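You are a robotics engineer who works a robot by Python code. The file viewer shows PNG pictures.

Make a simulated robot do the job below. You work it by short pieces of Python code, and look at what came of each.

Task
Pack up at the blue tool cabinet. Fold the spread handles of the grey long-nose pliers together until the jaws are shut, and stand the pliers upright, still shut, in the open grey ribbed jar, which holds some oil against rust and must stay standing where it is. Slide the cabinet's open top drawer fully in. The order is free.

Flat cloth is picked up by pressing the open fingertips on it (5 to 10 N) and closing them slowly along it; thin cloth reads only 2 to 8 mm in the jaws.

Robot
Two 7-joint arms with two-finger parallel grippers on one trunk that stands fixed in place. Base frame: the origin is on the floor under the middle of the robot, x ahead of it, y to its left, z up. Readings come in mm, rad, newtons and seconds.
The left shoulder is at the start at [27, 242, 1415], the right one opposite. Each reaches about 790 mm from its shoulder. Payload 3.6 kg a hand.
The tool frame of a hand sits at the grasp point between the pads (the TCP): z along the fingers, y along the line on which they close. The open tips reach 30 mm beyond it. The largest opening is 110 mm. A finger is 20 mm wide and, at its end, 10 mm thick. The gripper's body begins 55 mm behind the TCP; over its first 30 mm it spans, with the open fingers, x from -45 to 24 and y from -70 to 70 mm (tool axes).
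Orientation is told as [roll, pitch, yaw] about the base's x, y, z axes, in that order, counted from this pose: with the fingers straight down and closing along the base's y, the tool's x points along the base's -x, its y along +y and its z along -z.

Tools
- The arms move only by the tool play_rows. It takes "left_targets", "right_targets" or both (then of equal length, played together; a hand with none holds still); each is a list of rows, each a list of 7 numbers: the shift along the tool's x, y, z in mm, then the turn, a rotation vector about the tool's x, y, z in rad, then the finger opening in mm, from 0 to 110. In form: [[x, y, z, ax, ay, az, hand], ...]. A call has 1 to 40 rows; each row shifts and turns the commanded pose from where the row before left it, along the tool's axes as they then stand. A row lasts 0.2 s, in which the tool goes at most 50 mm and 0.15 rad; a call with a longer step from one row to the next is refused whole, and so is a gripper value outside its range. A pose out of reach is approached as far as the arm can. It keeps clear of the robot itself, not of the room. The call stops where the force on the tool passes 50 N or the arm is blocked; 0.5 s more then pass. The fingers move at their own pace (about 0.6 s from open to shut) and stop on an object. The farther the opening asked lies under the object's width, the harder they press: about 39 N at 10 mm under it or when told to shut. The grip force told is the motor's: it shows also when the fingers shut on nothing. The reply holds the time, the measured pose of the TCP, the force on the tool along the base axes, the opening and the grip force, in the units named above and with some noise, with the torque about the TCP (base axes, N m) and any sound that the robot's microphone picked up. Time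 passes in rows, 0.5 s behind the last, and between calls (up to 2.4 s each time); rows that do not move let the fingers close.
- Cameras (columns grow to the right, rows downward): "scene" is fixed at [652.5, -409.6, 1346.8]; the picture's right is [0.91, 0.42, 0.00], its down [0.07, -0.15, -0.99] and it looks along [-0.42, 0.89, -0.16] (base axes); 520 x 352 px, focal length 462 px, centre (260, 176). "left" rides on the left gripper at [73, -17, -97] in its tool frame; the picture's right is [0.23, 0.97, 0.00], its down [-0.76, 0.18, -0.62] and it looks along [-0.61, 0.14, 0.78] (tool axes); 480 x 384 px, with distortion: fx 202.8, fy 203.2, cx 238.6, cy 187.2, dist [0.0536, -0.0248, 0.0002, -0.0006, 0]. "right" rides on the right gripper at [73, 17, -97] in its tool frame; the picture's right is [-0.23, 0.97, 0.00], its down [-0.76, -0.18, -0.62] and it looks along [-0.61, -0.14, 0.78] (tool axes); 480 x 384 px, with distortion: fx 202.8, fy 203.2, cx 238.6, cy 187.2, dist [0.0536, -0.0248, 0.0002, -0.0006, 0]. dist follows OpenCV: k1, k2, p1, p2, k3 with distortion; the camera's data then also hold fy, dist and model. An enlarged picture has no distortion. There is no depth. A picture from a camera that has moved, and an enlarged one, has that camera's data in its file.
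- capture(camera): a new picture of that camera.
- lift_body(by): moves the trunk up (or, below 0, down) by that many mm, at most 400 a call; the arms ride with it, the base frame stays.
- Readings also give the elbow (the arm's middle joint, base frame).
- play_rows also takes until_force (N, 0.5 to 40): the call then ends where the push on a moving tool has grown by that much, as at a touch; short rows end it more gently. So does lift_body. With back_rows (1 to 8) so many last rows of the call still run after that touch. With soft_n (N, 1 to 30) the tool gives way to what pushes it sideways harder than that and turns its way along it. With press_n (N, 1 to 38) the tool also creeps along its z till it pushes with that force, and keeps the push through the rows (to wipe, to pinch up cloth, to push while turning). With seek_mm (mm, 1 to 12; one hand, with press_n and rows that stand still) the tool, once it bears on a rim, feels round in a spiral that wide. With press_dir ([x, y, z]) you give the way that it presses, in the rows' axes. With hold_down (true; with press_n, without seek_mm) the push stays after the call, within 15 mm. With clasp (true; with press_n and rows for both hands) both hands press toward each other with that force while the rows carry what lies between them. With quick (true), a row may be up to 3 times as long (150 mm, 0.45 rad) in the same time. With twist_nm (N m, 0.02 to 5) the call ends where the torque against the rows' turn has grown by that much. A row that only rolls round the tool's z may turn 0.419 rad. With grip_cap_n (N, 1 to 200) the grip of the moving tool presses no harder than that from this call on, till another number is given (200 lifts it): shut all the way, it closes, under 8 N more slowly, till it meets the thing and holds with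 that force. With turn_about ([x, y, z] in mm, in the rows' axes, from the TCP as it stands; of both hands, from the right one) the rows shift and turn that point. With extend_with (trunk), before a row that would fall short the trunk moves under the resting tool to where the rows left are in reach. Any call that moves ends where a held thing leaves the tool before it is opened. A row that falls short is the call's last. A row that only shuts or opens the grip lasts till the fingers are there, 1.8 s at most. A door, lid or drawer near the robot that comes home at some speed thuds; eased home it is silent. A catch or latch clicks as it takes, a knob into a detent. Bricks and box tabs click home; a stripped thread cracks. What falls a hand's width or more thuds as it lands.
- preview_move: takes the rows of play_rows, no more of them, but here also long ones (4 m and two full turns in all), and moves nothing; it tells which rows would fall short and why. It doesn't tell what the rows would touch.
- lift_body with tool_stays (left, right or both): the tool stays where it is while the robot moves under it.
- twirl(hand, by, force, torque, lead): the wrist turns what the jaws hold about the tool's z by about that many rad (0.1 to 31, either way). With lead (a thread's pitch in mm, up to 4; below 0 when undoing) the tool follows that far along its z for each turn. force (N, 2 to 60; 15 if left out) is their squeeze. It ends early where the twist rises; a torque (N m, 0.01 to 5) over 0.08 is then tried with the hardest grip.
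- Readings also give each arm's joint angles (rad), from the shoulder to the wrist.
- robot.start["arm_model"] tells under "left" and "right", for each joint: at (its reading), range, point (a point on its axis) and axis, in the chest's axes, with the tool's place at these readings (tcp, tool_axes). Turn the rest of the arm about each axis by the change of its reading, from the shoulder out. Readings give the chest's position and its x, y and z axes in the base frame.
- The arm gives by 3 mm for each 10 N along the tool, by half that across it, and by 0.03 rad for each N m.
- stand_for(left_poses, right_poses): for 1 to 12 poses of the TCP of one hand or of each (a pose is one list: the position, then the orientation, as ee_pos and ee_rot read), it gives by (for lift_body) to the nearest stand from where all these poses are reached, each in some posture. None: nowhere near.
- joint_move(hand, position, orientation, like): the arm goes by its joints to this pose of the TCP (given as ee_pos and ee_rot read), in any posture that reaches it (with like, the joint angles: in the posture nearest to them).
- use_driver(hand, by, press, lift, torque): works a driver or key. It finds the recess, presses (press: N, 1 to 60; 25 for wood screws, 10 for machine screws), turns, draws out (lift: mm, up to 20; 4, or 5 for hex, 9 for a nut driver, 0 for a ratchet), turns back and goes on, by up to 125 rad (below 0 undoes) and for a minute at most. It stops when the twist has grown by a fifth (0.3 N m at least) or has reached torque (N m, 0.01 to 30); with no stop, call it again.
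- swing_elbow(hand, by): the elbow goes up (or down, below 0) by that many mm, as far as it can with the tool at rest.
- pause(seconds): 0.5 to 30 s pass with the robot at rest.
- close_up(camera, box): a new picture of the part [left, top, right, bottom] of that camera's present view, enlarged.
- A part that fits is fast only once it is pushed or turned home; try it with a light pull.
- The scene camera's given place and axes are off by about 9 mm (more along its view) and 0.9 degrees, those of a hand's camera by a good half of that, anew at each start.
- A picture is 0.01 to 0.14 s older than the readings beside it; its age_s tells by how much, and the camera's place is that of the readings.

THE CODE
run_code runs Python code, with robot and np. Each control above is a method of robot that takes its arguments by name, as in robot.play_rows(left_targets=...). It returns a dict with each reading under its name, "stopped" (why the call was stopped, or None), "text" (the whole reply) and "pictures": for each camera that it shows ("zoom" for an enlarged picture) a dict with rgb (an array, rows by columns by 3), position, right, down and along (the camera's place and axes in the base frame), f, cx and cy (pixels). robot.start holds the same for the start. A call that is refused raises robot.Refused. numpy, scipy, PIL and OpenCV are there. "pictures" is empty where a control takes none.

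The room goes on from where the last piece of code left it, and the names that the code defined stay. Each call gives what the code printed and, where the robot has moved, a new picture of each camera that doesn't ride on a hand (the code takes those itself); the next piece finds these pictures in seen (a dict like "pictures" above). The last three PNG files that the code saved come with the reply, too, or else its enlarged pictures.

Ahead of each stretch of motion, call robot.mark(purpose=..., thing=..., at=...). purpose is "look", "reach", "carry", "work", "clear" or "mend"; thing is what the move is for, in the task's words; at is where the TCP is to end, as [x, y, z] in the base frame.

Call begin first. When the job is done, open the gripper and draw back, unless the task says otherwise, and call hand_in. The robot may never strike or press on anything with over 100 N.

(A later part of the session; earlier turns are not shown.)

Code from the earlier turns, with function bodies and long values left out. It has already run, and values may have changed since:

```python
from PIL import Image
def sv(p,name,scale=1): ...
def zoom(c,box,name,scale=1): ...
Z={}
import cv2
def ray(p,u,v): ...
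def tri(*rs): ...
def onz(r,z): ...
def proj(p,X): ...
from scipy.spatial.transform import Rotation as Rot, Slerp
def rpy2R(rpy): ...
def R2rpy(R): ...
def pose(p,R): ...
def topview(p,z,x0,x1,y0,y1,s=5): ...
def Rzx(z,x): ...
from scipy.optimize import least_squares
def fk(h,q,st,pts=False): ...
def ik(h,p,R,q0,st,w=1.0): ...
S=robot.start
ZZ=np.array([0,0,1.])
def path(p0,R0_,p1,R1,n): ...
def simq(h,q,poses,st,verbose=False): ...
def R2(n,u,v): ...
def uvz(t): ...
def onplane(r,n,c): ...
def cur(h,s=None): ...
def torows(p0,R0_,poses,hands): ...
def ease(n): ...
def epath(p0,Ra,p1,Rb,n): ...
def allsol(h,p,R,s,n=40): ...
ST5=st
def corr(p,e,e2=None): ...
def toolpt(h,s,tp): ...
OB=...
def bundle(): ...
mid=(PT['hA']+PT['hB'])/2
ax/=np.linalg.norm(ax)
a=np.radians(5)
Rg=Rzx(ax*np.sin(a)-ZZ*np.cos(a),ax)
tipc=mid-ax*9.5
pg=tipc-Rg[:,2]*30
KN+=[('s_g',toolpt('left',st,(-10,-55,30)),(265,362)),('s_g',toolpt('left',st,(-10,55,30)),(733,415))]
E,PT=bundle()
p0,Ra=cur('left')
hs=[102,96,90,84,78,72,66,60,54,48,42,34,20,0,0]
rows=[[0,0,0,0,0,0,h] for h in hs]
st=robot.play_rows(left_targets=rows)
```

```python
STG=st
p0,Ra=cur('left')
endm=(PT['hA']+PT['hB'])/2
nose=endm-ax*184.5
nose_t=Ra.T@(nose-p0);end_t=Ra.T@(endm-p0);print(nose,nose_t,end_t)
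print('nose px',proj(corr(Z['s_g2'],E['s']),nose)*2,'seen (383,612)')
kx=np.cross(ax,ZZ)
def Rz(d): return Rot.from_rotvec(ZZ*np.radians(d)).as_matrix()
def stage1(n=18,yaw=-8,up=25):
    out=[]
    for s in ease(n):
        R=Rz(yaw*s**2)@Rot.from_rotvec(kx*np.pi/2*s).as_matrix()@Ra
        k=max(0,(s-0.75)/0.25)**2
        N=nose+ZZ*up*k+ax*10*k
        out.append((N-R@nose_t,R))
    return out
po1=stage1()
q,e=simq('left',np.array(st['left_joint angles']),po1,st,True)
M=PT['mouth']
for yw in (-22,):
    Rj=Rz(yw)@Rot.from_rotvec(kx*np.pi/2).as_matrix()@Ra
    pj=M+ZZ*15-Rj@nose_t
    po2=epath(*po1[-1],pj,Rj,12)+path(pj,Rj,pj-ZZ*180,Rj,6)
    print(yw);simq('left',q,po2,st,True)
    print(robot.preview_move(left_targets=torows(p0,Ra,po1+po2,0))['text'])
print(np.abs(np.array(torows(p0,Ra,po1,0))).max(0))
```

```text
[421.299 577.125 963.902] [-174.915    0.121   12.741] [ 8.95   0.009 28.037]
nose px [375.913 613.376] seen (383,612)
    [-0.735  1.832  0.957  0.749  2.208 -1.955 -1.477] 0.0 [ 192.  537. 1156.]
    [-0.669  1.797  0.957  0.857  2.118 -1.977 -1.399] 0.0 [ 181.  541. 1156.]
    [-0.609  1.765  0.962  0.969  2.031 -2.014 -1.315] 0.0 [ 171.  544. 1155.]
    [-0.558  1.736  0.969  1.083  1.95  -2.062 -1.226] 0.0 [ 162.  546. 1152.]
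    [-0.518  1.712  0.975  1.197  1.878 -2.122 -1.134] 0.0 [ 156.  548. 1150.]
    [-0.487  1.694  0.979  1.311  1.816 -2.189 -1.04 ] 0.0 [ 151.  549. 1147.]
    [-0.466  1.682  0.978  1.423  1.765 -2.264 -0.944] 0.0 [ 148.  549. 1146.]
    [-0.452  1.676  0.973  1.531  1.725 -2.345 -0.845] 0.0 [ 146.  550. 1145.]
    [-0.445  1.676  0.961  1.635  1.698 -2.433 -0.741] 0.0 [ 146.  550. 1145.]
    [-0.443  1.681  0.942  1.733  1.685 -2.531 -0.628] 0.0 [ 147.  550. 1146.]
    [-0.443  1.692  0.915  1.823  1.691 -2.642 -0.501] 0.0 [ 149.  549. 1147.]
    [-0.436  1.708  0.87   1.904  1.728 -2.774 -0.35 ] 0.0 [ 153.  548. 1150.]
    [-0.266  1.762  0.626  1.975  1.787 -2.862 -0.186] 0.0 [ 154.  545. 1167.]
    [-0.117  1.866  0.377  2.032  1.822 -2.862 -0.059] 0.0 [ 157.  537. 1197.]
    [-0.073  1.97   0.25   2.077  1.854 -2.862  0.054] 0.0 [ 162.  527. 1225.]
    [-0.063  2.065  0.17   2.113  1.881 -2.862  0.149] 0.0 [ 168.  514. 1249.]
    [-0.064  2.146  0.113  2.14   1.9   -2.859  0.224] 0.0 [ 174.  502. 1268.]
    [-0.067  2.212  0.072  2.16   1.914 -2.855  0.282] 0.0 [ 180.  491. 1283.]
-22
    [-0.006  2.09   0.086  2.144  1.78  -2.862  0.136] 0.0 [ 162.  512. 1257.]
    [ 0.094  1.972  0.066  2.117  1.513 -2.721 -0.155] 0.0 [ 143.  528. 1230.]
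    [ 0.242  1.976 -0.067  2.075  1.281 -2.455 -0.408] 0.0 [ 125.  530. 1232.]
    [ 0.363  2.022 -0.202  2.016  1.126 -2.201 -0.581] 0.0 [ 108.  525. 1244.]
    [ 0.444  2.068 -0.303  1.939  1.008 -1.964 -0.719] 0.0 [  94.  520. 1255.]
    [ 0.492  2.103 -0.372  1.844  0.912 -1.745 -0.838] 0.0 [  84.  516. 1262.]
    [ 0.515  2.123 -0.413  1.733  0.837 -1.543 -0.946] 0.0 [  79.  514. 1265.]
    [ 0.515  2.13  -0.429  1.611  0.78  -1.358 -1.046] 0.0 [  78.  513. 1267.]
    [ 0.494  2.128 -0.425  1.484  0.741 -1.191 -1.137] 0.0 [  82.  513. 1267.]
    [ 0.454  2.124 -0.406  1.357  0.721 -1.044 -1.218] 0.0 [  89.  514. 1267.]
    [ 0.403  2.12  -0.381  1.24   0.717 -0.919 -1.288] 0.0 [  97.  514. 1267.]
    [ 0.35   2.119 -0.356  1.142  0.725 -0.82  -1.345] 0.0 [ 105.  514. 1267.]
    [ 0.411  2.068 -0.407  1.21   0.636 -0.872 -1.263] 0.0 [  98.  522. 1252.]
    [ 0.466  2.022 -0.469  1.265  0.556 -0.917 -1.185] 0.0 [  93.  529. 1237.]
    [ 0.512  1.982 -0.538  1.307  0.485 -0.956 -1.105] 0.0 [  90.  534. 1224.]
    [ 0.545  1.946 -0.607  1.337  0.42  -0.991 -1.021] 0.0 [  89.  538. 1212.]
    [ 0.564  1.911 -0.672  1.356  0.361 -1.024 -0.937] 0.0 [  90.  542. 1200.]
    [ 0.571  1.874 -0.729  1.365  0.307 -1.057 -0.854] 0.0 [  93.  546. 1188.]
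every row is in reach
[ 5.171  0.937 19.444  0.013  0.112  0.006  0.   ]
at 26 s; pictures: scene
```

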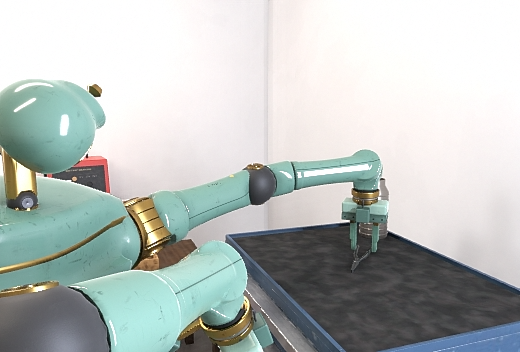

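```python
def stage1(n=18,yaw=-12,up=60):
    out=[]
    for s in ease(n):
        th=np.pi/2*s
        R=Rz(yaw*s**2)@Rot.from_rotvec(kx*th).as_matrix()@Ra
        k=max(0,(s-0.65)/0.35)**2
        N=nose+ZZ*(up*k+min(1,s*5)*1.0)+ax*170*(1-np.cos(th))
        out.append((N-R@nose_t,R))
    return out
po1=stage1()
q,e=simq('left',np.array(st['left_joint angles']),po1[2::3],st,True)
po2=epath(*po1[-1],pj,Rj,8)+path(pj,Rj,pj-ZZ*180,Rj,6)
simq('left',q,po2[1::2],st,True)
t=robot.preview_move(left_targets=torows(p0,Ra,po1+po2,0))['text'];print(t)
if t.startswith('every'):
    robot.mark(purpose="carry",thing="the grey long-nose pliers",at=po1[-1][0].tolist())
    st=robot.play_rows(left_targets=torows(p0,Ra,po1,0));print(st['text'])
    ST6=st
    Z['l_u']=zoom('left',[140,60,340,220],'l_u',2)
    Z['s_u']=zoom('scene',[290,135,450,245],'s_u',2)
```

```text
[-0.628  1.771  0.981  0.948  2.028 -2.01  -1.332] 0.0 [ 173.  543. 1155.]
    [-0.524  1.71   1.008  1.227  1.775 -2.124 -1.14 ] 0.0 [ 155.  548. 1150.]
    [-0.49   1.666  1.014  1.47   1.5   -2.199 -1.036] 0.0 [ 145.  550. 1142.]
    [-0.499  1.599  0.996  1.669  1.155 -2.178 -1.032] 0.0 [ 132.  553. 1125.]
    [-0.512  1.525  1.005  1.788  0.802 -2.075 -1.132] 0.0 [ 117.  555. 1108.]
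    [-0.524  1.468  1.045  1.839  0.541 -1.937 -1.25 ] 0.0 [ 104.  555. 1096.]
    [-0.5    1.464  1.106  1.744  0.481 -1.749 -1.416] 0.0 [ 103.  555. 1096.]
    [-0.457  1.49   1.179  1.565  0.436 -1.483 -1.639] 0.0 [ 108.  555. 1105.]
    [-0.413  1.558  1.227  1.334  0.433 -1.226 -1.851] 0.0 [ 120.  554. 1124.]
    [-0.386  1.63   1.245  1.142  0.457 -1.051 -1.999] 0.0 [ 132.  552. 1143.]
    [-0.435  1.511  1.183  1.265  0.362 -1.048 -1.848] 0.0 [ 112.  555. 1111.]
    [-0.479  1.424  1.093  1.337  0.249 -1.032 -1.676] 0.0 [  95.  554. 1087.]
    [-0.51   1.368  0.969  1.365  0.125 -1.02  -1.474] 0.0 [  84.  552. 1070.]
every row is in reach
time: 30.1
left_ee_pos: [405.6, 719.0, 1197.1]
left_ee_rot: [-3.139, 1.486, 1.43]
left_wrist_force: [-0.6, 0.4, -2.3]
left_wrist_torque: [-0.1, -0.01, 0.01]
left_opening: 41.7
left_grip_force: 38.3
left_joint angles: [-0.356, 1.449, 0.902, 1.85, 0.522, -1.939, -1.281]
left_elbow: [104.2, 554.5, 1088.0]
right_ee_pos: [391.9, 129.2, 954.4]
right_ee_rot: [0.182, -0.356, 0.725]
right_wrist_force: [-0.1, 0.3, -0.2]
right_wrist_torque: [0.01, 0.0, 0.02]
right_opening: 110.0
right_grip_force: 0.1
right_joint angles: [2.044, 0.026, -1.726, 1.873, -1.96, 1.22, -2.335]
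right_elbow: [403.7, -221.2, 1185.3]
left joints allow a turn about the tool's z of: [1.745, -6.283]
trunk travel left (down, up): [-228.0, 535.0]
chest position: [78.9, 0.5, 1114.7]
chest axes: [[0.9755, -0.0001, -0.22], [0.0, 1.0, -0.0004], [0.22, 0.0004, 0.9755]]
l_u (384, 480, 3) {'position': array([ 374.3,  618.8, 1262.4]), 'right': array([ 0.961, -0.158,  0.227]), 'down': array([ 0.097, -0.577, -0.811]), 'along': array([ 0.259,  0.801, -0.539]), 'f': 492.7, 'cx': 236.5, 'cy': 303.9, 'age_s': 0.043}
s_u (352, 520, 3) {'position': array([ 652.5, -409.6, 1346.8]), 'right': array([0.905, 0.424, 0.   ]), 'down': array([ 0.069, -0.147, -0.987]), 'along': array([-0.419,  0.893, -0.163]), 'f': 1479.8, 'cx': -92.0, 'cy': 131.2, 'age_s': 0.101}
at 30 s; pictures: scene, l_u.png, s_u.png
```

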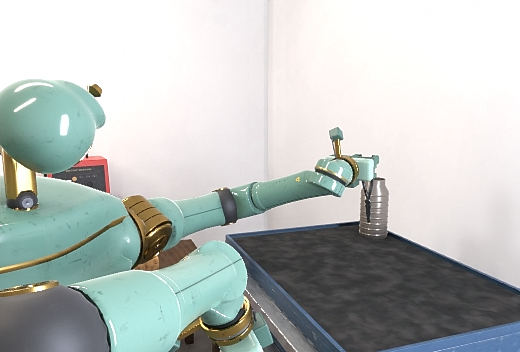

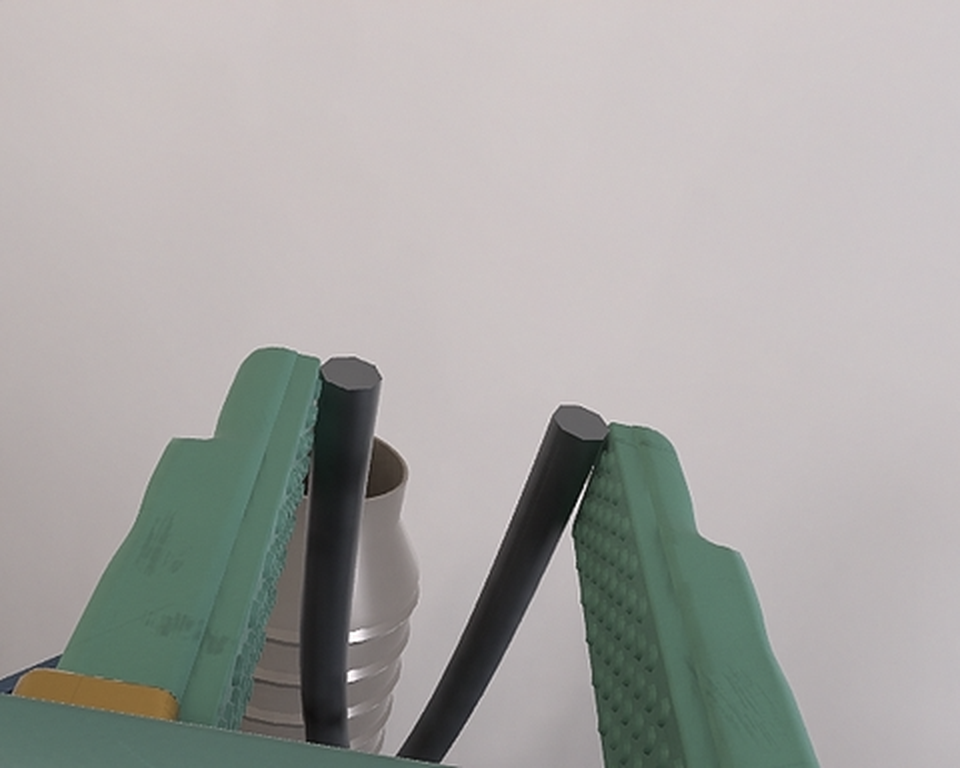

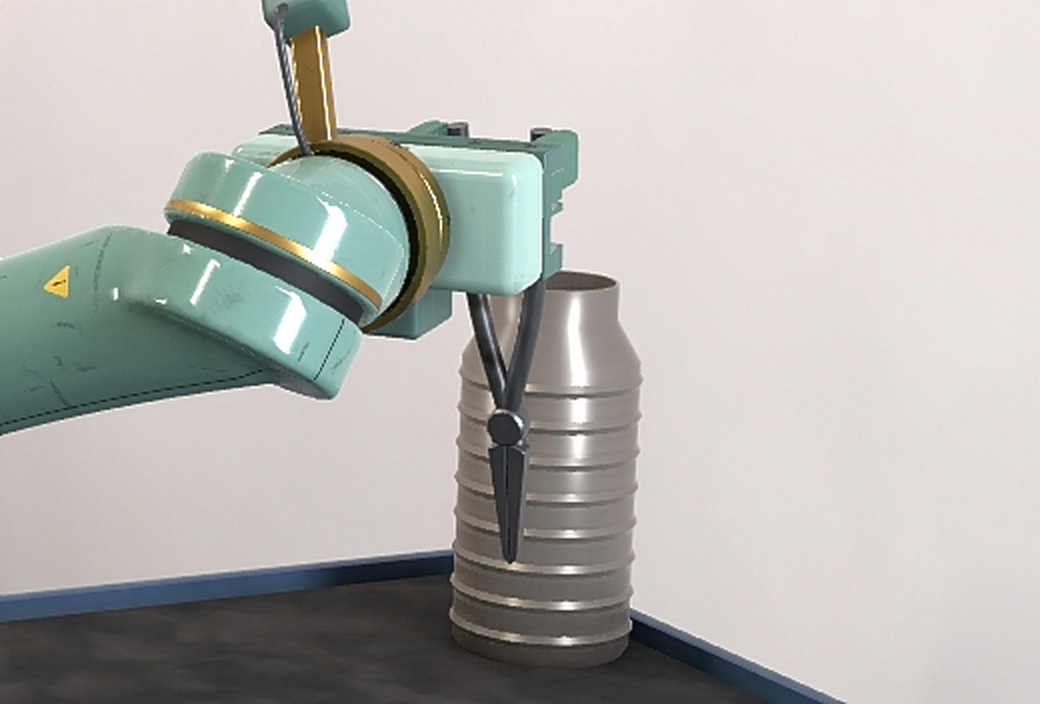

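```python
Z['s_u2']=zoom('scene',[335,170,415,230],'s_u2',2)
p6,R6=cur('left')
def tool_ray(n,u,v,s):
    o,d=ray(corr(Z[n],E[n[0]]),u/2,v/2);p,R=cur('left',s);return R.T@(o-p),R.T@d
ey=np.array([0,1.,0])
# model: handle centre-lines when shut (distance from the end, half width)
cl=corr(Z['l_pl3'],E['l'])
pts=np.array([onz(ray(cl,u/2,v/2),964) for u,v in [(286,98),(298,200),(313,300),(332,400),(358,500),(391,590)]])
d=pts-PT['pivot'];al=d@ax;la=d@kx;ang=np.radians(12.2)
al,la=al*np.cos(ang)+la*np.sin(ang),la*np.cos(ang)-al*np.sin(ang);print(al,la)
L0=al[0]
def model(x0,z0,phi):
    dn=np.array([-np.cos(phi),0,np.sin(phi)]);e=np.array([x0,0,z0]);nrm=np.array([np.sin(phi),0,np.cos(phi)])
    hs=[np.array([e+dn*(L0-a_)+ey*s*l_ for a_,l_ in zip(al,la)]) for s in(-1,1)]
    return hs,e+dn*L0-nrm*5,e+dn*(L0+59.8)
def overlay(n,s,params,name):
    im=np.array(Image.fromarray(Z[n]['rgb'].astype('uint8')).resize((Z[n]['rgb'].shape[1]*2,Z[n]['rgb'].shape[0]*2),Image.LANCZOS))
    c=corr(Z[n],E[n[0]]);p,R=cur('left',s)
    for prm,col in zip(params,[(255,0,0),(0,255,0),(0,128,255),(255,255,0)]):
        hs,pv,no=model(*prm)
        for h in hs: cv2.polylines(im,[(proj(c,p+h@R.T).T*2).round().astype('int32')],False,col,1)
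        for X in (pv,no): cv2.circle(im,tuple(int(v) for v in (proj(c,p+R@X)*2).round()),3,col,-1)
    th=np.linspace(0,2*np.pi,40);ring=M+27.7*np.stack([np.cos(th),np.sin(th),0*th],1)
    for uv in (proj(c,ring).T*2).round().astype(int): cv2.circle(im,(int(uv[0]),int(uv[1])),1,(255,0,255),-1)
    Image.fromarray(im).save(name)
prm=[(9,28,np.radians(-4.8)),(9,27.3,np.radians(0)),(9,26.5,np.radians(5))]
overlay('l_g2',STG,prm[:1],'o0.png');overlay('l_u',ST6,prm,'o1.png');overlay('s_u2',ST6,prm,'o2.png')
```

```text
s_u2 (352, 520, 3) {'position': array([ 652.5, -409.6, 1346.8]), 'right': array([0.905, 0.424, 0.   ]), 'down': array([ 0.069, -0.147, -0.987]), 'along': array([-0.419,  0.893, -0.163]), 'f': 2713.0, 'cx': -414.7, 'cy': 35.2, 'age_s': 0.101}
[106.443  91.233  74.872  56.88   37.213  18.135] [-67.582 -60.4   -51.994 -41.844 -29.031 -14.019]
at 30 s; pictures: o0.png, o1.png, o2.png
```

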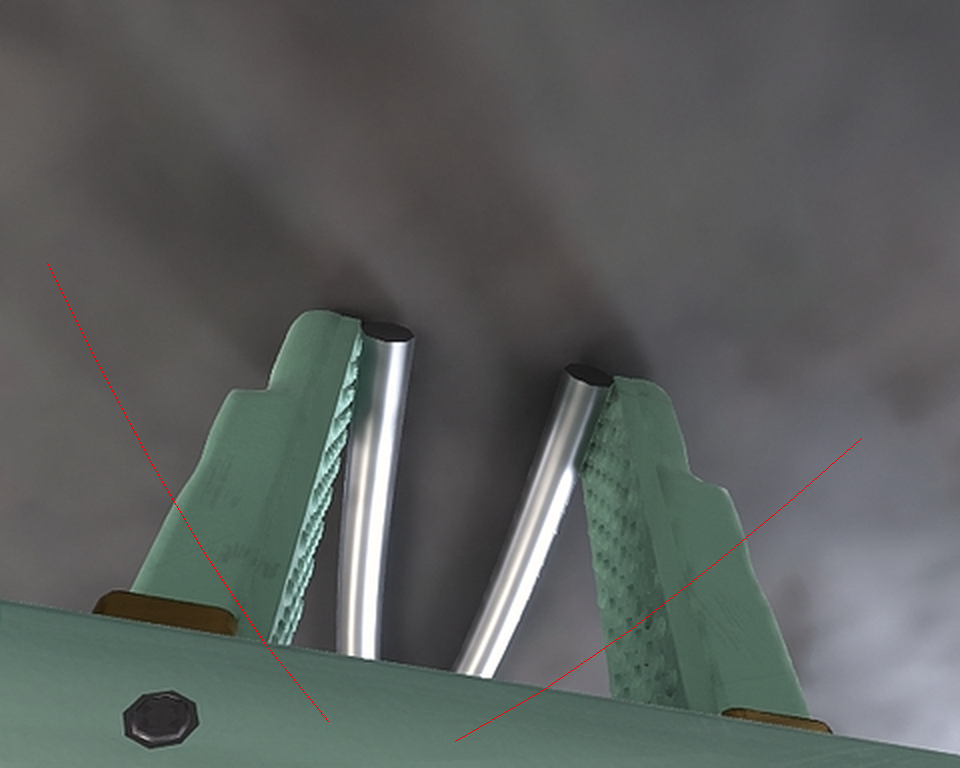

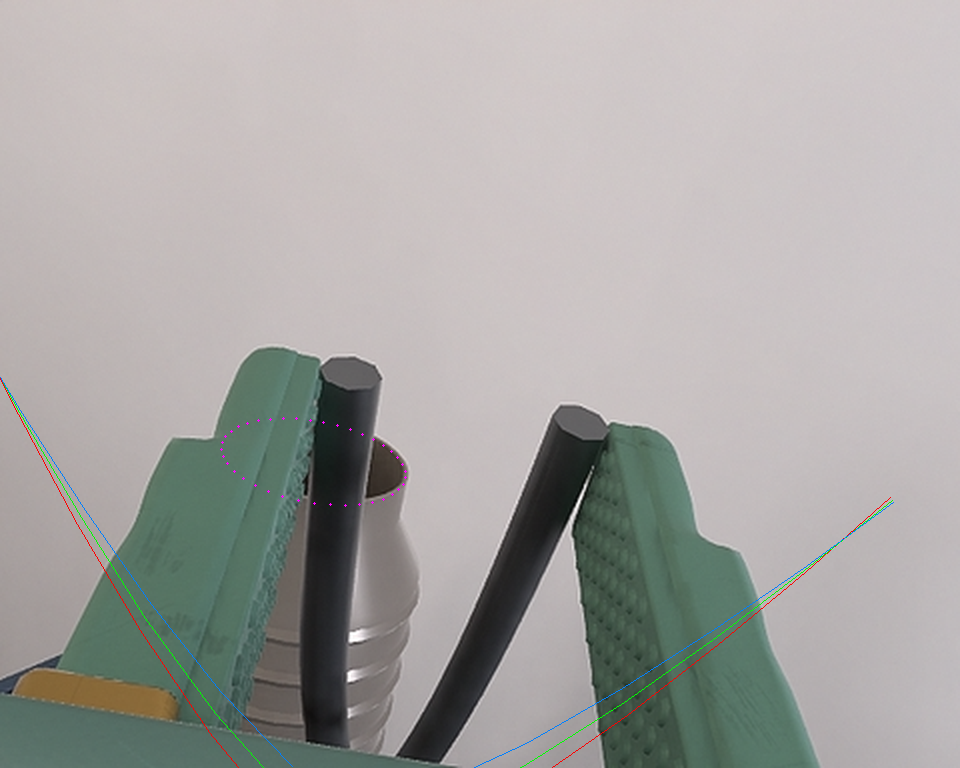

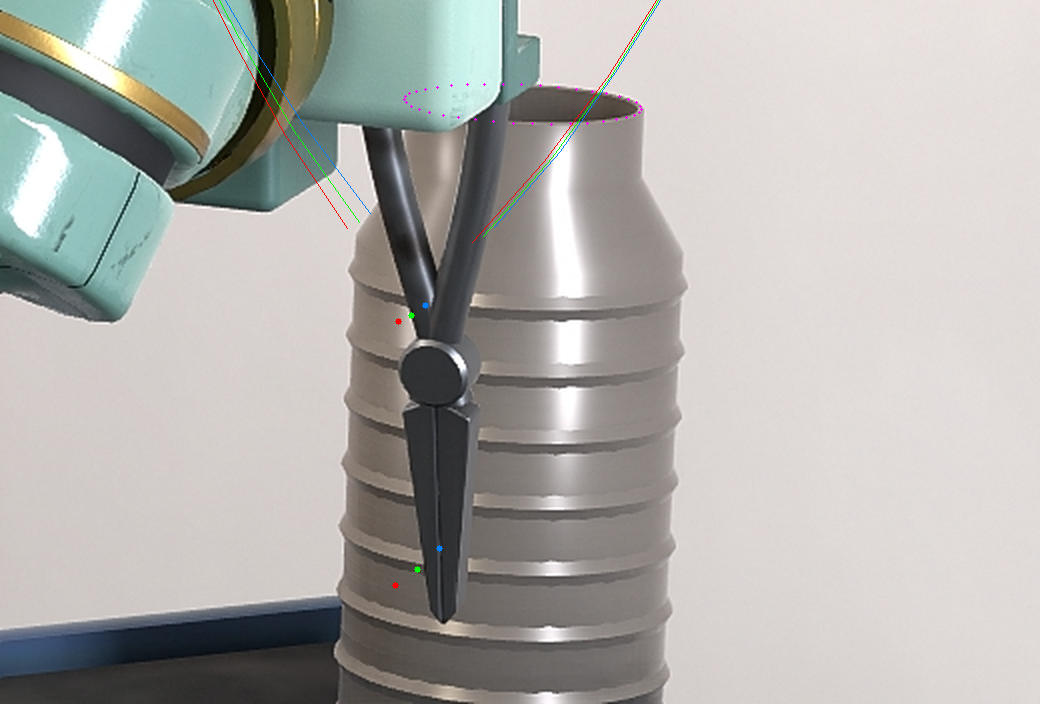

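```python
al=d@ax;la=-(d@kx);ang=np.radians(12.4)
al,la=al*np.cos(ang)+la*np.sin(ang),la*np.cos(ang)-al*np.sin(ang);print(al,la);L0=al[0]
def fitpl(ends,hpts,sc):
    def f(x):
        hs,pv,no=model(*x[:3]);r=[]
        e=np.array([x[0],0,x[1]]);Q=Rot.from_rotvec([x[4],0,x[3]]).as_matrix()
        T=lambda X:(X-e)@Q.T+e+ey*x[5]
        def pr(n,s,X):
            p,R=cur('left',s);return (proj(corr(Z[n],E[n[0]]),p+T(X)@R.T)*2).T
        for n,s,i,uv in ends: r+=list((pr(n,s,hs[i][0])-uv)/2)
        for n,s,i,uv in hpts:
            c=pr(n,s,hs[i]);r.append((np.interp(uv[1],c[:,1],c[:,0])-uv[0])/2)
        for n,s,k,uv in sc: r+=list((pr(n,s,pv if k=='p' else no)-uv)/3)
        r+=[x[3]/0.02,x[4]/0.03,x[5]/0.5]
        return np.array(r)
    s=least_squares(f,[9,27,0,0,0,0]);print(s.x,np.degrees(s.x[2:5]),s.cost);return s.x
x0=fitpl([('l_g2',STG,0,(388,332)),('l_g2',STG,1,(589,375))],[('l_g2',STG,0,(358,650)),('l_g2',STG,1,(474,670))],[('s_g2',STG,'p',(429,495)),('s_g2',STG,'n',(383,612))])
EN=[('l_u',ST6,0,(351,373)),('l_u',ST6,1,(579,423))];HP=[('l_u',ST6,0,(325,735)),('l_u',ST6,1,(423,752)),('l_u',ST6,0,(333,550)),('l_u',ST6,1,(511,600))];SC=[('s_u2',ST6,'p',(433,374)),('s_u2',ST6,'n',(444,619))]
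x1=fitpl(EN,HP,SC)
overlay('l_u',ST6,[x1[:3]],'o1.png');overlay('s_u2',ST6,[x1[:3]],'o2.png')
```

```text
[124.915 108.095  89.72   69.137  45.92   22.325] [17.138 16.939 16.107 14.368 10.905  5.197]
[ 8.959 29.487 -0.095 -0.002 -0.004  1.263] [-5.449 -0.104 -0.218] 6.879469905443118
[ 9.212 30.353  0.086  0.009  0.     1.816] [4.92  0.497 0.005] 18.725570432503073
at 30 s; pictures: o1.png, o2.png
```

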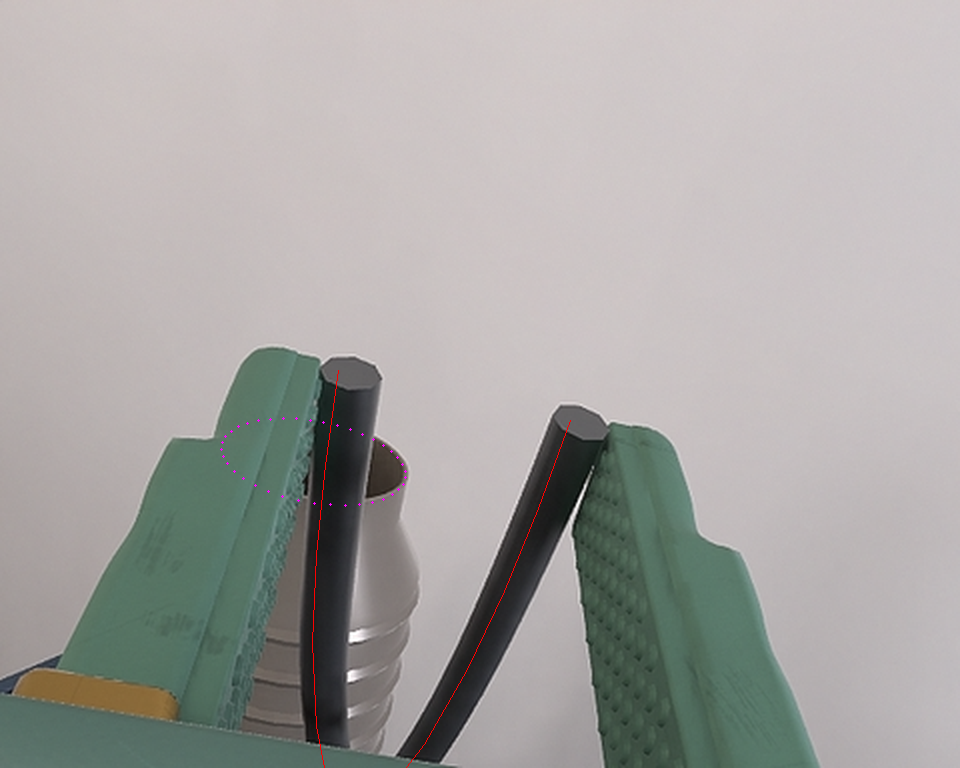

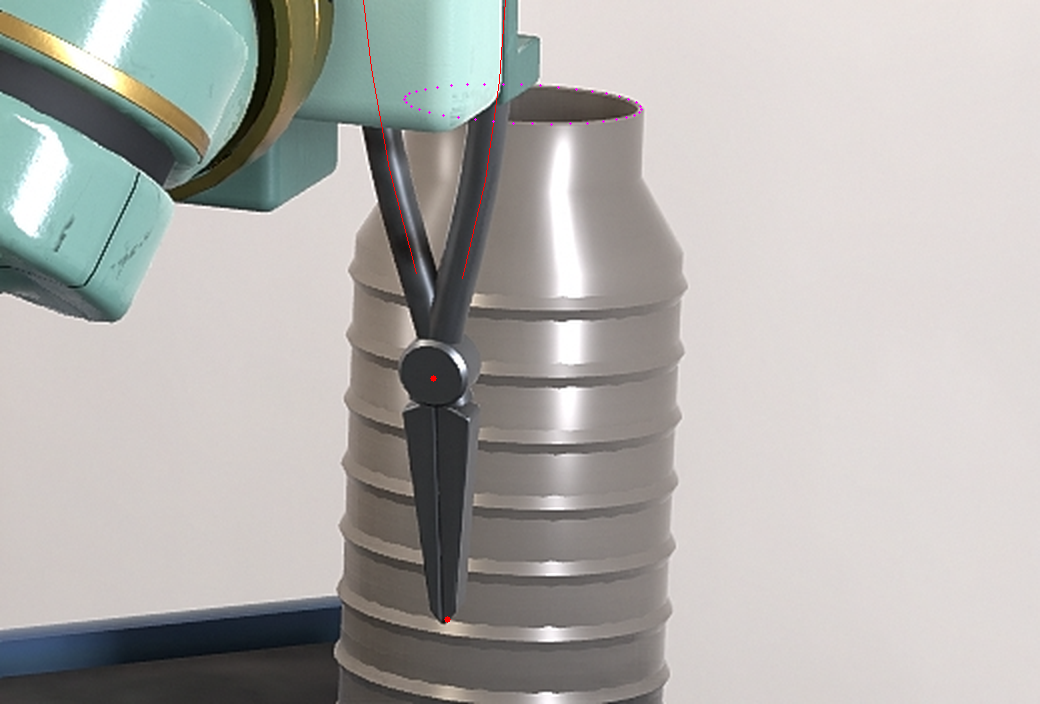

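```python
phi=np.radians(4.5);e_t=np.array([9.2,1.2,29.8]);dn_t=np.array([-np.cos(phi),0,np.sin(phi)]);nose_t=e_t+dn_t*184.7
def Rjar(az,phi):
    az=np.radians(az);return Rzx([np.cos(az)*np.cos(phi),np.sin(az)*np.cos(phi),-np.sin(phi)],ZZ)
Rj=Rjar(72,phi);print(Rj@dn_t)
N0=p6+R6@nose_t;N1=M+ZZ*16;print(N0,N1)
sl=Slerp([0,1],Rot.from_matrix([R6,Rj]))
C1=N0+ZZ*95;C2=np.array([N0[0]*.6+N1[0]*.4,N0[1]*.6+N1[1]*.4,N1[2]+14])
po=[];n=14
for s in (0.25*np.linspace(0,1,n+1)+0.75*(0.5-0.5*np.cos(np.pi*np.linspace(0,1,n+1))))[1:]:
    N=(1-s)**3*N0+3*(1-s)**2*s*C1+3*(1-s)*s*s*C2+s**3*N1;R=sl(min(s,1)).as_matrix()
    po.append((N-R@nose_t,R));print(N.round(),np.linalg.norm((N-M)[:2]).round())
po2=path(*po[-1],po[-1][0]-ZZ*182,Rj,6)
simq('left',np.array(st['left_joint angles']),(po+po2)[1::3],st,True)
t=robot.preview_move(left_targets=torows(p6,R6,po+po2,0))['text'];print(t)
if t.startswith('every'):
    robot.mark(purpose="carry",thing="the grey long-nose pliers",at=po[-1][0].tolist())
    st=robot.play_rows(left_targets=torows(p6,R6,po,0));print(st['text'])
    ST7=st
    Z['l_v']=zoom('left',[140,60,340,220],'l_v',2)
    Z['s_v']=zoom('scene',[325,125,425,195],'s_v',2)
    overlay('l_v',ST7,[x1[:3]],'o1.png');overlay('s_v',ST7,[x1[:3]],'o2.png')
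```

```text
[-0. -0. -1.]
[ 415.174  777.177 1026.549] [ 404.736  889.762 1141.962]
[ 415.  777. 1034.] 113.0
[ 415.  778. 1046.] 112.0
[ 415.  780. 1062.] 111.0
[ 415.  783. 1079.] 107.0
[ 414.  789. 1096.] 101.0
[ 413.  797. 1112.] 93.0
[ 412.  808. 1125.] 82.0
[ 411.  821. 1135.] 69.0
[ 410.  835. 1141.] 55.0
[ 408.  850. 1144.] 40.0
[ 407.  864. 1145.] 26.0
[ 406.  875. 1144.] 14.0
[ 405.  884. 1143.] 5.0
[ 405.  890. 1142.] 0.0
    [-0.332  1.47   0.935  1.823  0.546 -1.909 -1.346] 0.0 [ 109.  555. 1095.]
    [-0.26   1.534  1.016  1.708  0.611 -1.8   -1.544] 0.0 [ 118.  555. 1115.]
    [-0.199  1.611  1.068  1.485  0.654 -1.591 -1.776] 0.0 [ 126.  553. 1140.]
    [-0.182  1.675  1.079  1.228  0.681 -1.347 -1.976] 0.0 [ 133.  550. 1159.]
    [-0.193  1.717  1.072  1.06   0.709 -1.193 -2.086] 0.0 [ 139.  547. 1170.]
    [-0.237  1.505  1.024  1.277  0.561 -1.184 -1.934] 0.0 [ 113.  555. 1108.]
    [-0.287  1.358  0.913  1.374  0.39  -1.116 -1.754] 0.0 [  92.  552. 1064.]
every row is in reach
time: 33.3
left_ee_pos: [393.8, 859.1, 1319.8]
left_ee_rot: [0.01, 1.493, -1.871]
left_wrist_force: [0.9, 0.5, -1.4]
left_wrist_torque: [-0.09, 0.0, -0.04]
left_opening: 41.7
left_grip_force: 38.7
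left_joint angles: [-0.269, 1.705, 1.178, 1.075, 0.695, -1.211, -2.096]
left_elbow: [140.8, 547.4, 1164.1]
right_ee_pos: [391.9, 129.3, 954.4]
right_ee_rot: [0.182, -0.356, 0.725]
right_wrist_force: [-0.2, -0.2, 1.3]
right_wrist_torque: [-0.02, -0.01, 0.02]
right_opening: 110.0
right_grip_force: 0.1
right_joint angles: [2.044, 0.026, -1.726, 1.873, -1.962, 1.22, -2.335]
right_elbow: [403.7, -221.2, 1185.3]
left joints allow a turn about the tool's z of: [0.873, -5.061]
trunk travel left (down, up): [-228.0, 535.0]
chest position: [78.8, 0.6, 1114.7]
chest axes: [[0.9755, -0.0001, -0.2199], [0.0, 1.0, -0.0005], [0.2199, 0.0004, 0.9755]]
l_v (384, 480, 3) {'position': array([ 349.6,  778.5, 1400.5]), 'right': array([ 0.932, -0.282,  0.228]), 'down': array([-0.038, -0.702, -0.712]), 'along': array([ 0.361,  0.654, -0.665]), 'f': 492.7, 'cx': 236.5, 'cy': 303.9, 'age_s': 0.014}
s_v (352, 520, 3) {'position': array([ 652.5, -409.6, 1346.8]), 'right': array([0.905, 0.424, 0.   ]), 'down': array([ 0.069, -0.147, -0.987]), 'along': array([-0.419,  0.893, -0.163]), 'f': 2325.4, 'cx': -318.3, 'cy': 256.5, 'age_s': 0.072}
at 33 s; pictures: scene, s_v.png, o1.png, o2.png
```

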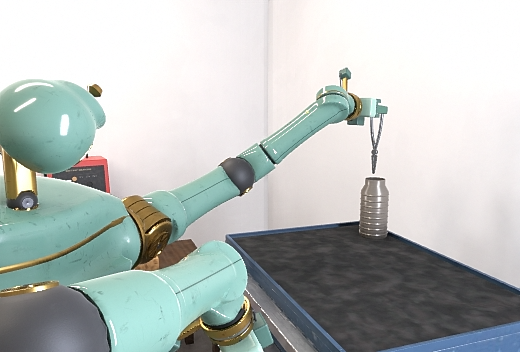

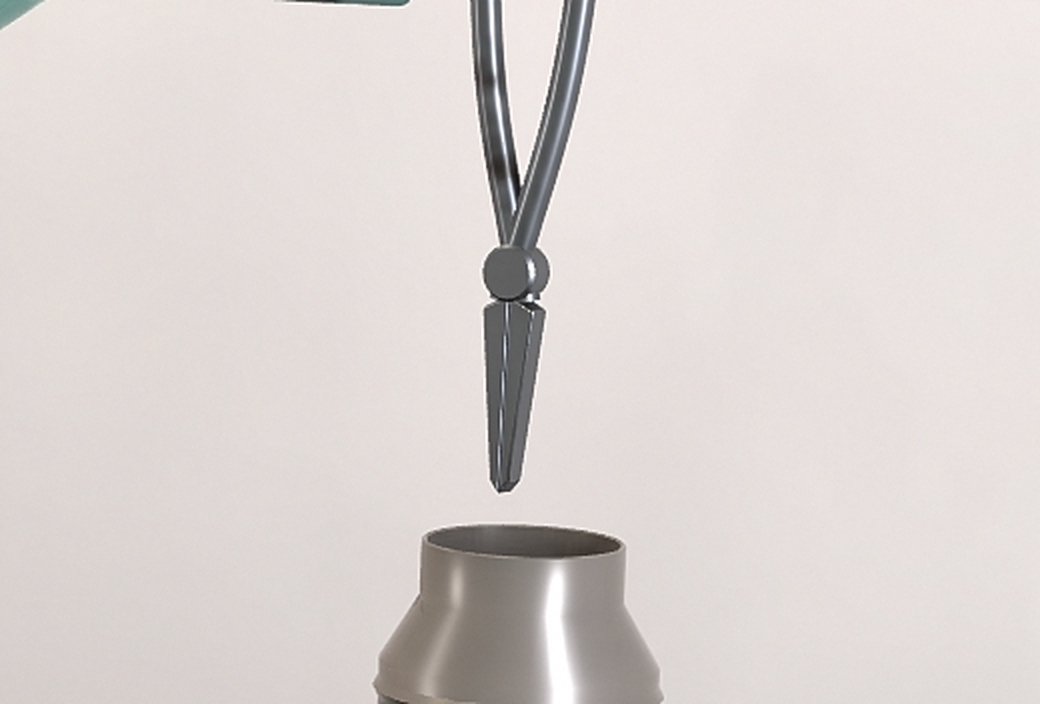

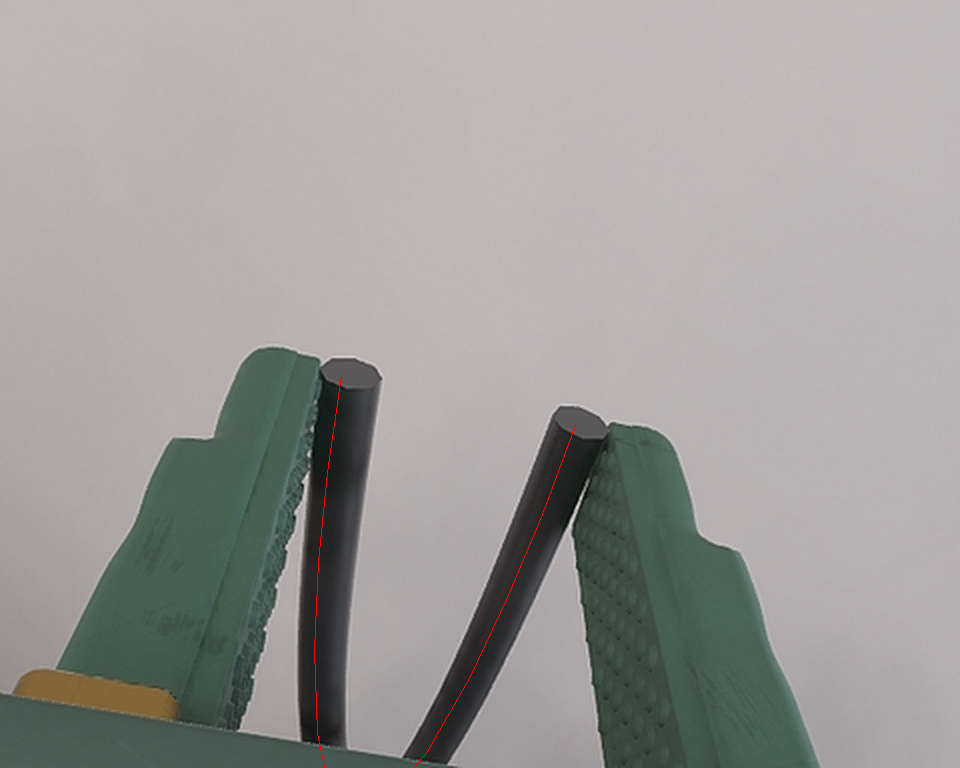

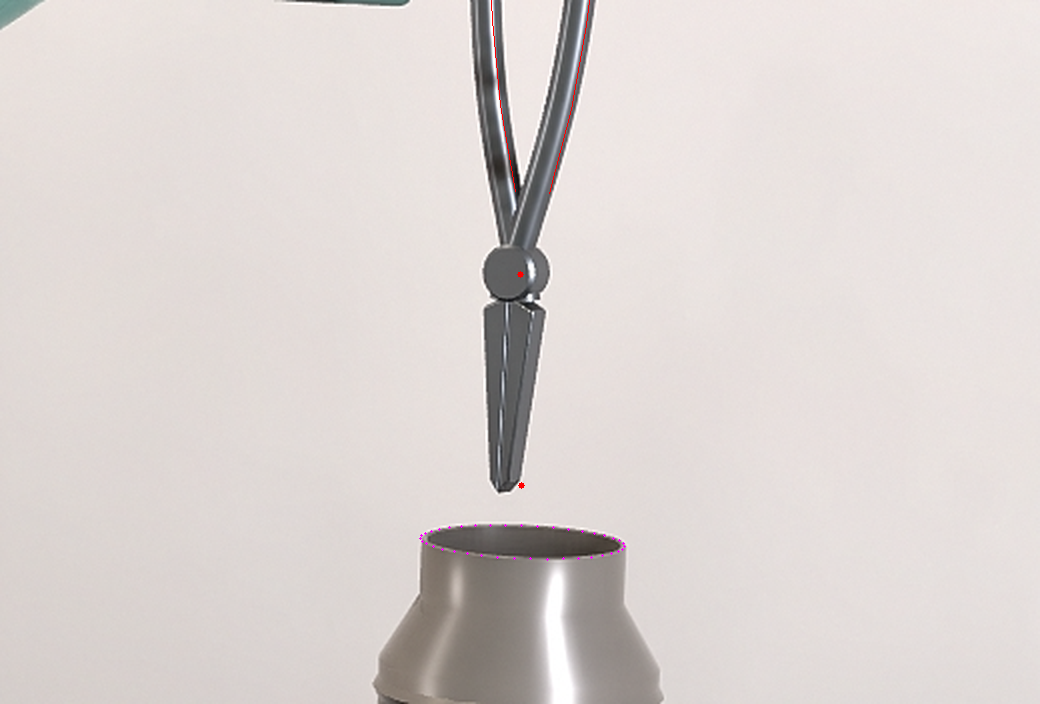

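```python
x2=fitpl([('l_v',ST7,0,(351,374)),('l_v',ST7,1,(580,423))],[('l_v',ST7,0,(323,735)),('l_v',ST7,1,(428,752)),('l_v',ST7,0,(330,550)),('l_v',ST7,1,(512,600))],[('s_v',ST7,'p',(506,272)),('s_v',ST7,'n',(504,488))])
ims=[]
for i in range(3):
    r=robot.close_up(camera='scene',box=[325,125,425,195]);ims.append(r['pictures']['zoom']['rgb'][:,180:340]);print(r.get('time'),r['pictures']['zoom']['age_s'])
Image.fromarray(np.concatenate([Z['s_v']['rgb'][:,180:340]]+ims,1).astype('uint8')).resize((1280,704),Image.LANCZOS).save('cmp.png')
```

```text
[ 8.859 32.535  0.037  0.011  0.013  1.343] [2.117 0.644 0.755] 16.456848220457605
None 0.072
None 0.072
None 0.072
at 33 s; pictures: cmp.png
```

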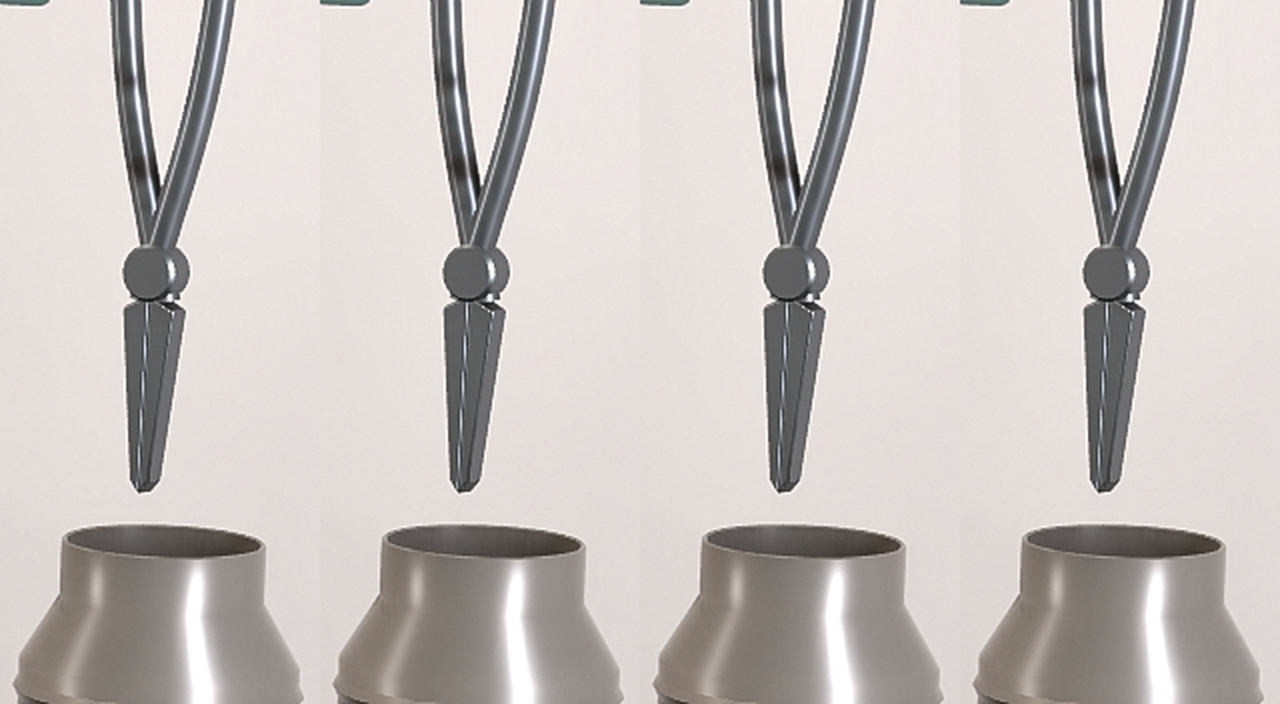

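```python
phi=np.radians(3);Rj=Rjar(72,phi);g_t=np.array([0,1.0,30.5])
p7,R7=cur('left')
pt=M+ZZ*58-Rj@g_t
pm=M+ZZ*165-Rj@g_t
po=path(p7,R7,pm,Rj,5)+path(pm,Rj,pt,Rj,22)
robot.mark(purpose="carry",thing="the grey long-nose pliers",at=(M+ZZ*12-Rj@g_t).tolist())
st=robot.play_rows(left_targets=torows(p7,R7,po,0),until_force=4);print(st['text'])
ST8=st
Z['l_w']=zoom('left',[140,90,340,250],'l_w',2)
Z['s_w']=zoom('scene',[325,135,425,205],'s_w',2)
overlay('l_w',ST8,[x2[:3]],'o1.png');overlay('s_w',ST8,[x2[:3]],'o2.png')
```

```text
time: 39.3
left_ee_pos: [395.9, 863.5, 1185.8]
left_ee_rot: [-0.039, 1.517, -1.925]
left_wrist_force: [-0.1, -0.1, -1.9]
left_wrist_torque: [-0.01, 0.01, 0.05]
left_opening: 41.7
left_grip_force: 38.9
left_joint angles: [-0.326, 1.426, 1.025, 1.335, 0.452, -1.124, -1.836]
left_elbow: [103.7, 554.2, 1085.1]
right_ee_pos: [391.9, 129.3, 954.4]
right_ee_rot: [0.182, -0.356, 0.725]
right_wrist_force: [-0.9, -1.4, -0.3]
right_wrist_torque: [-0.01, 0.03, 0.02]
right_opening: 110.0
right_grip_force: 0.1
right_joint angles: [2.044, 0.026, -1.726, 1.873, -1.962, 1.22, -2.335]
right_elbow: [403.7, -221.2, 1185.3]
left joints allow a turn about the tool's z of: [1.222, -6.283]
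trunk travel left (down, up): [-228.0, 535.0]
chest position: [78.8, 0.6, 1114.7]
chest axes: [[0.9755, -0.0001, -0.2199], [0.0, 1.0, -0.0005], [0.2199, 0.0005, 0.9755]]
l_w (384, 480, 3) {'position': array([ 348.7,  780.5, 1264.6]), 'right': array([ 0.93 , -0.292,  0.225]), 'down': array([-0.039, -0.684, -0.728]), 'along': array([ 0.366,  0.668, -0.647]), 'f': 491.9, 'cx': 236.5, 'cy': 232.8, 'age_s': 0.025}
s_w (352, 520, 3) {'position': array([ 652.5, -409.6, 1346.8]), 'right': array([0.905, 0.424, 0.   ]), 'down': array([ 0.069, -0.147, -0.987]), 'along': array([-0.419,  0.893, -0.163]), 'f': 2325.4, 'cx': -318.3, 'cy': 206.2, 'age_s': 0.049}
at 39 s; pictures: scene, s_w.png, o1.png, o2.png
```

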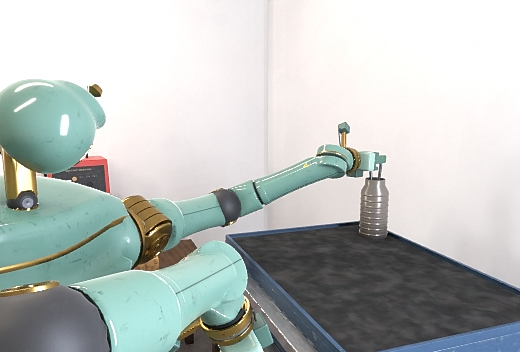

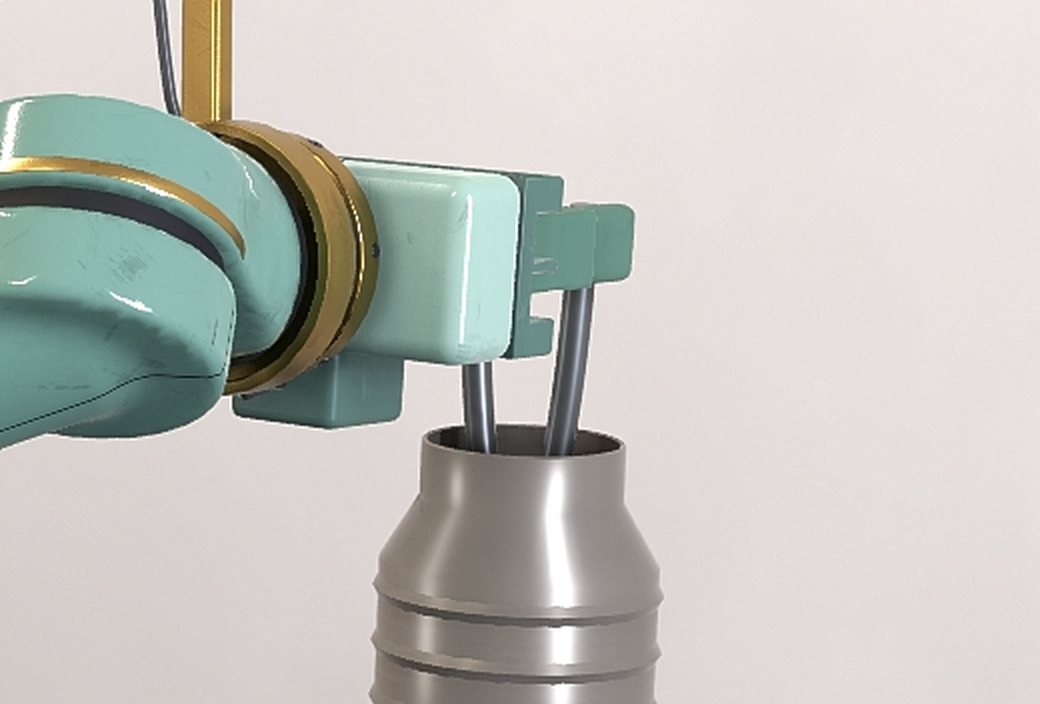

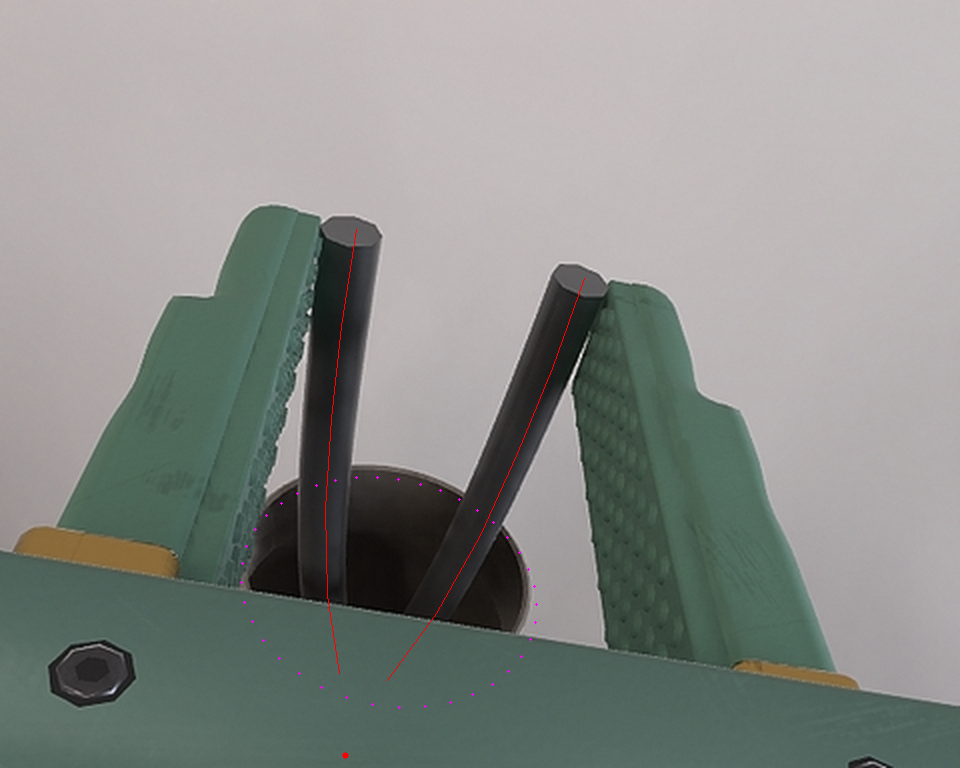

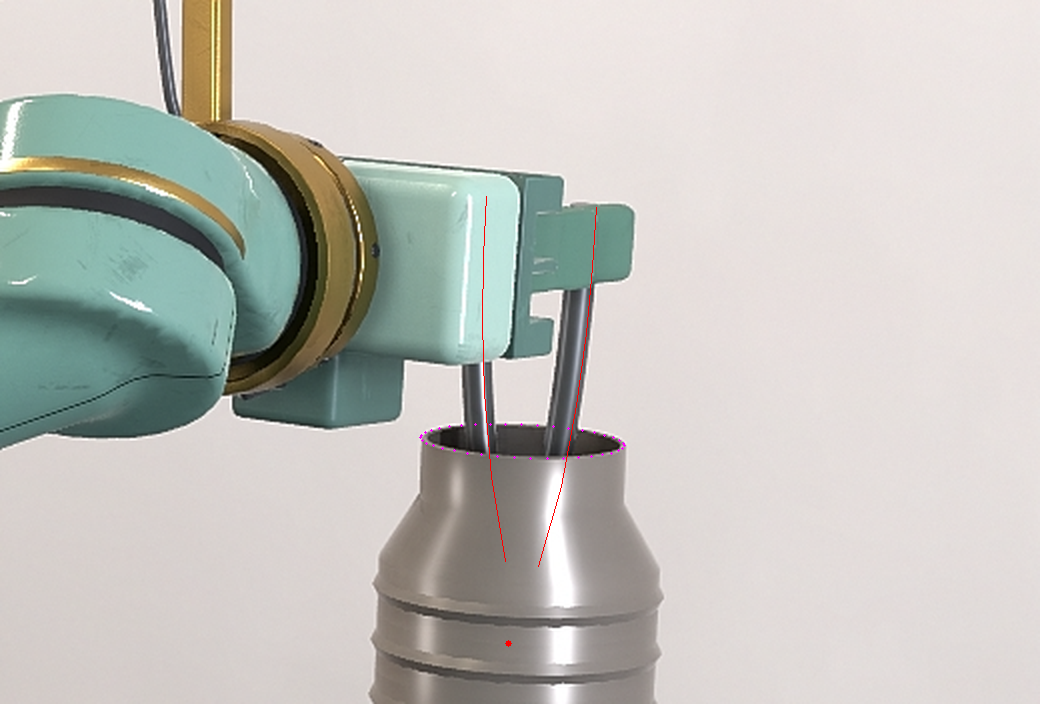

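```python
p8,R8=cur('left')
fw=np.array([R8[0,2],R8[1,2],0])
pa=p8-ZZ*40+fw*1.5
po=path(p8,R8,pa,R8,9)+path(pa,R8,pa-ZZ*13,R8,13)
st=robot.play_rows(left_targets=torows(p8,R8,po,0),until_force=2.5);print(st['text'])
ST9=st
Z['l_x']=zoom('left',[140,90,340,250],'l_x',2)
Z['s_x']=zoom('scene',[335,150,415,205],'s_x',2)
```

```text
time: 43.0
left_ee_pos: [395.8, 865.1, 1143.2]
left_ee_rot: [-0.046, 1.519, -1.933]
left_wrist_force: [-0.6, -0.2, 0.1]
left_wrist_torque: [-0.06, 0.08, 0.02]
left_opening: 41.7
left_grip_force: 37.7
left_joint angles: [-0.346, 1.374, 0.949, 1.356, 0.365, -1.082, -1.733]
left_elbow: [90.6, 552.5, 1071.1]
right_ee_pos: [391.7, 129.2, 954.5]
right_ee_rot: [0.182, -0.356, 0.725]
right_wrist_force: [0.4, -0.4, 0.0]
right_wrist_torque: [-0.01, 0.0, 0.01]
right_opening: 110.0
right_grip_force: 0.2
right_joint angles: [2.044, 0.026, -1.726, 1.873, -1.962, 1.22, -2.335]
right_elbow: [403.7, -221.2, 1185.3]
left joints allow a turn about the tool's z of: [1.396, -6.283]
trunk travel left (down, up): [-228.0, 535.0]
chest position: [78.7, 0.5, 1114.8]
chest axes: [[0.9756, -0.0001, -0.2198], [0.0, 1.0, -0.0003], [0.2198, 0.0003, 0.9756]]
stopped in row 16 (left hand): the force on the tool changed by as much as was asked; the commanded pose now lies on the row's line, as far along as the tool got
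l_x (384, 480, 3) {'position': array([ 351.3,  782.1, 1221.2]), 'right': array([ 0.929, -0.294,  0.225]), 'down': array([-0.041, -0.685, -0.727]), 'along': array([ 0.368,  0.666, -0.648]), 'f': 491.9, 'cx': 236.5, 'cy': 232.8, 'age_s': 0.014}
s_x (352, 520, 3) {'position': array([ 652.5, -409.6, 1346.8]), 'right': array([0.905, 0.424, 0.   ]), 'down': array([ 0.069, -0.147, -0.987]), 'along': array([-0.419,  0.893, -0.163]), 'f': 2959.6, 'cx': -476.0, 'cy': 166.4, 'age_s': 0.039}
at 43 s; pictures: scene, l_x.png, s_x.png
```

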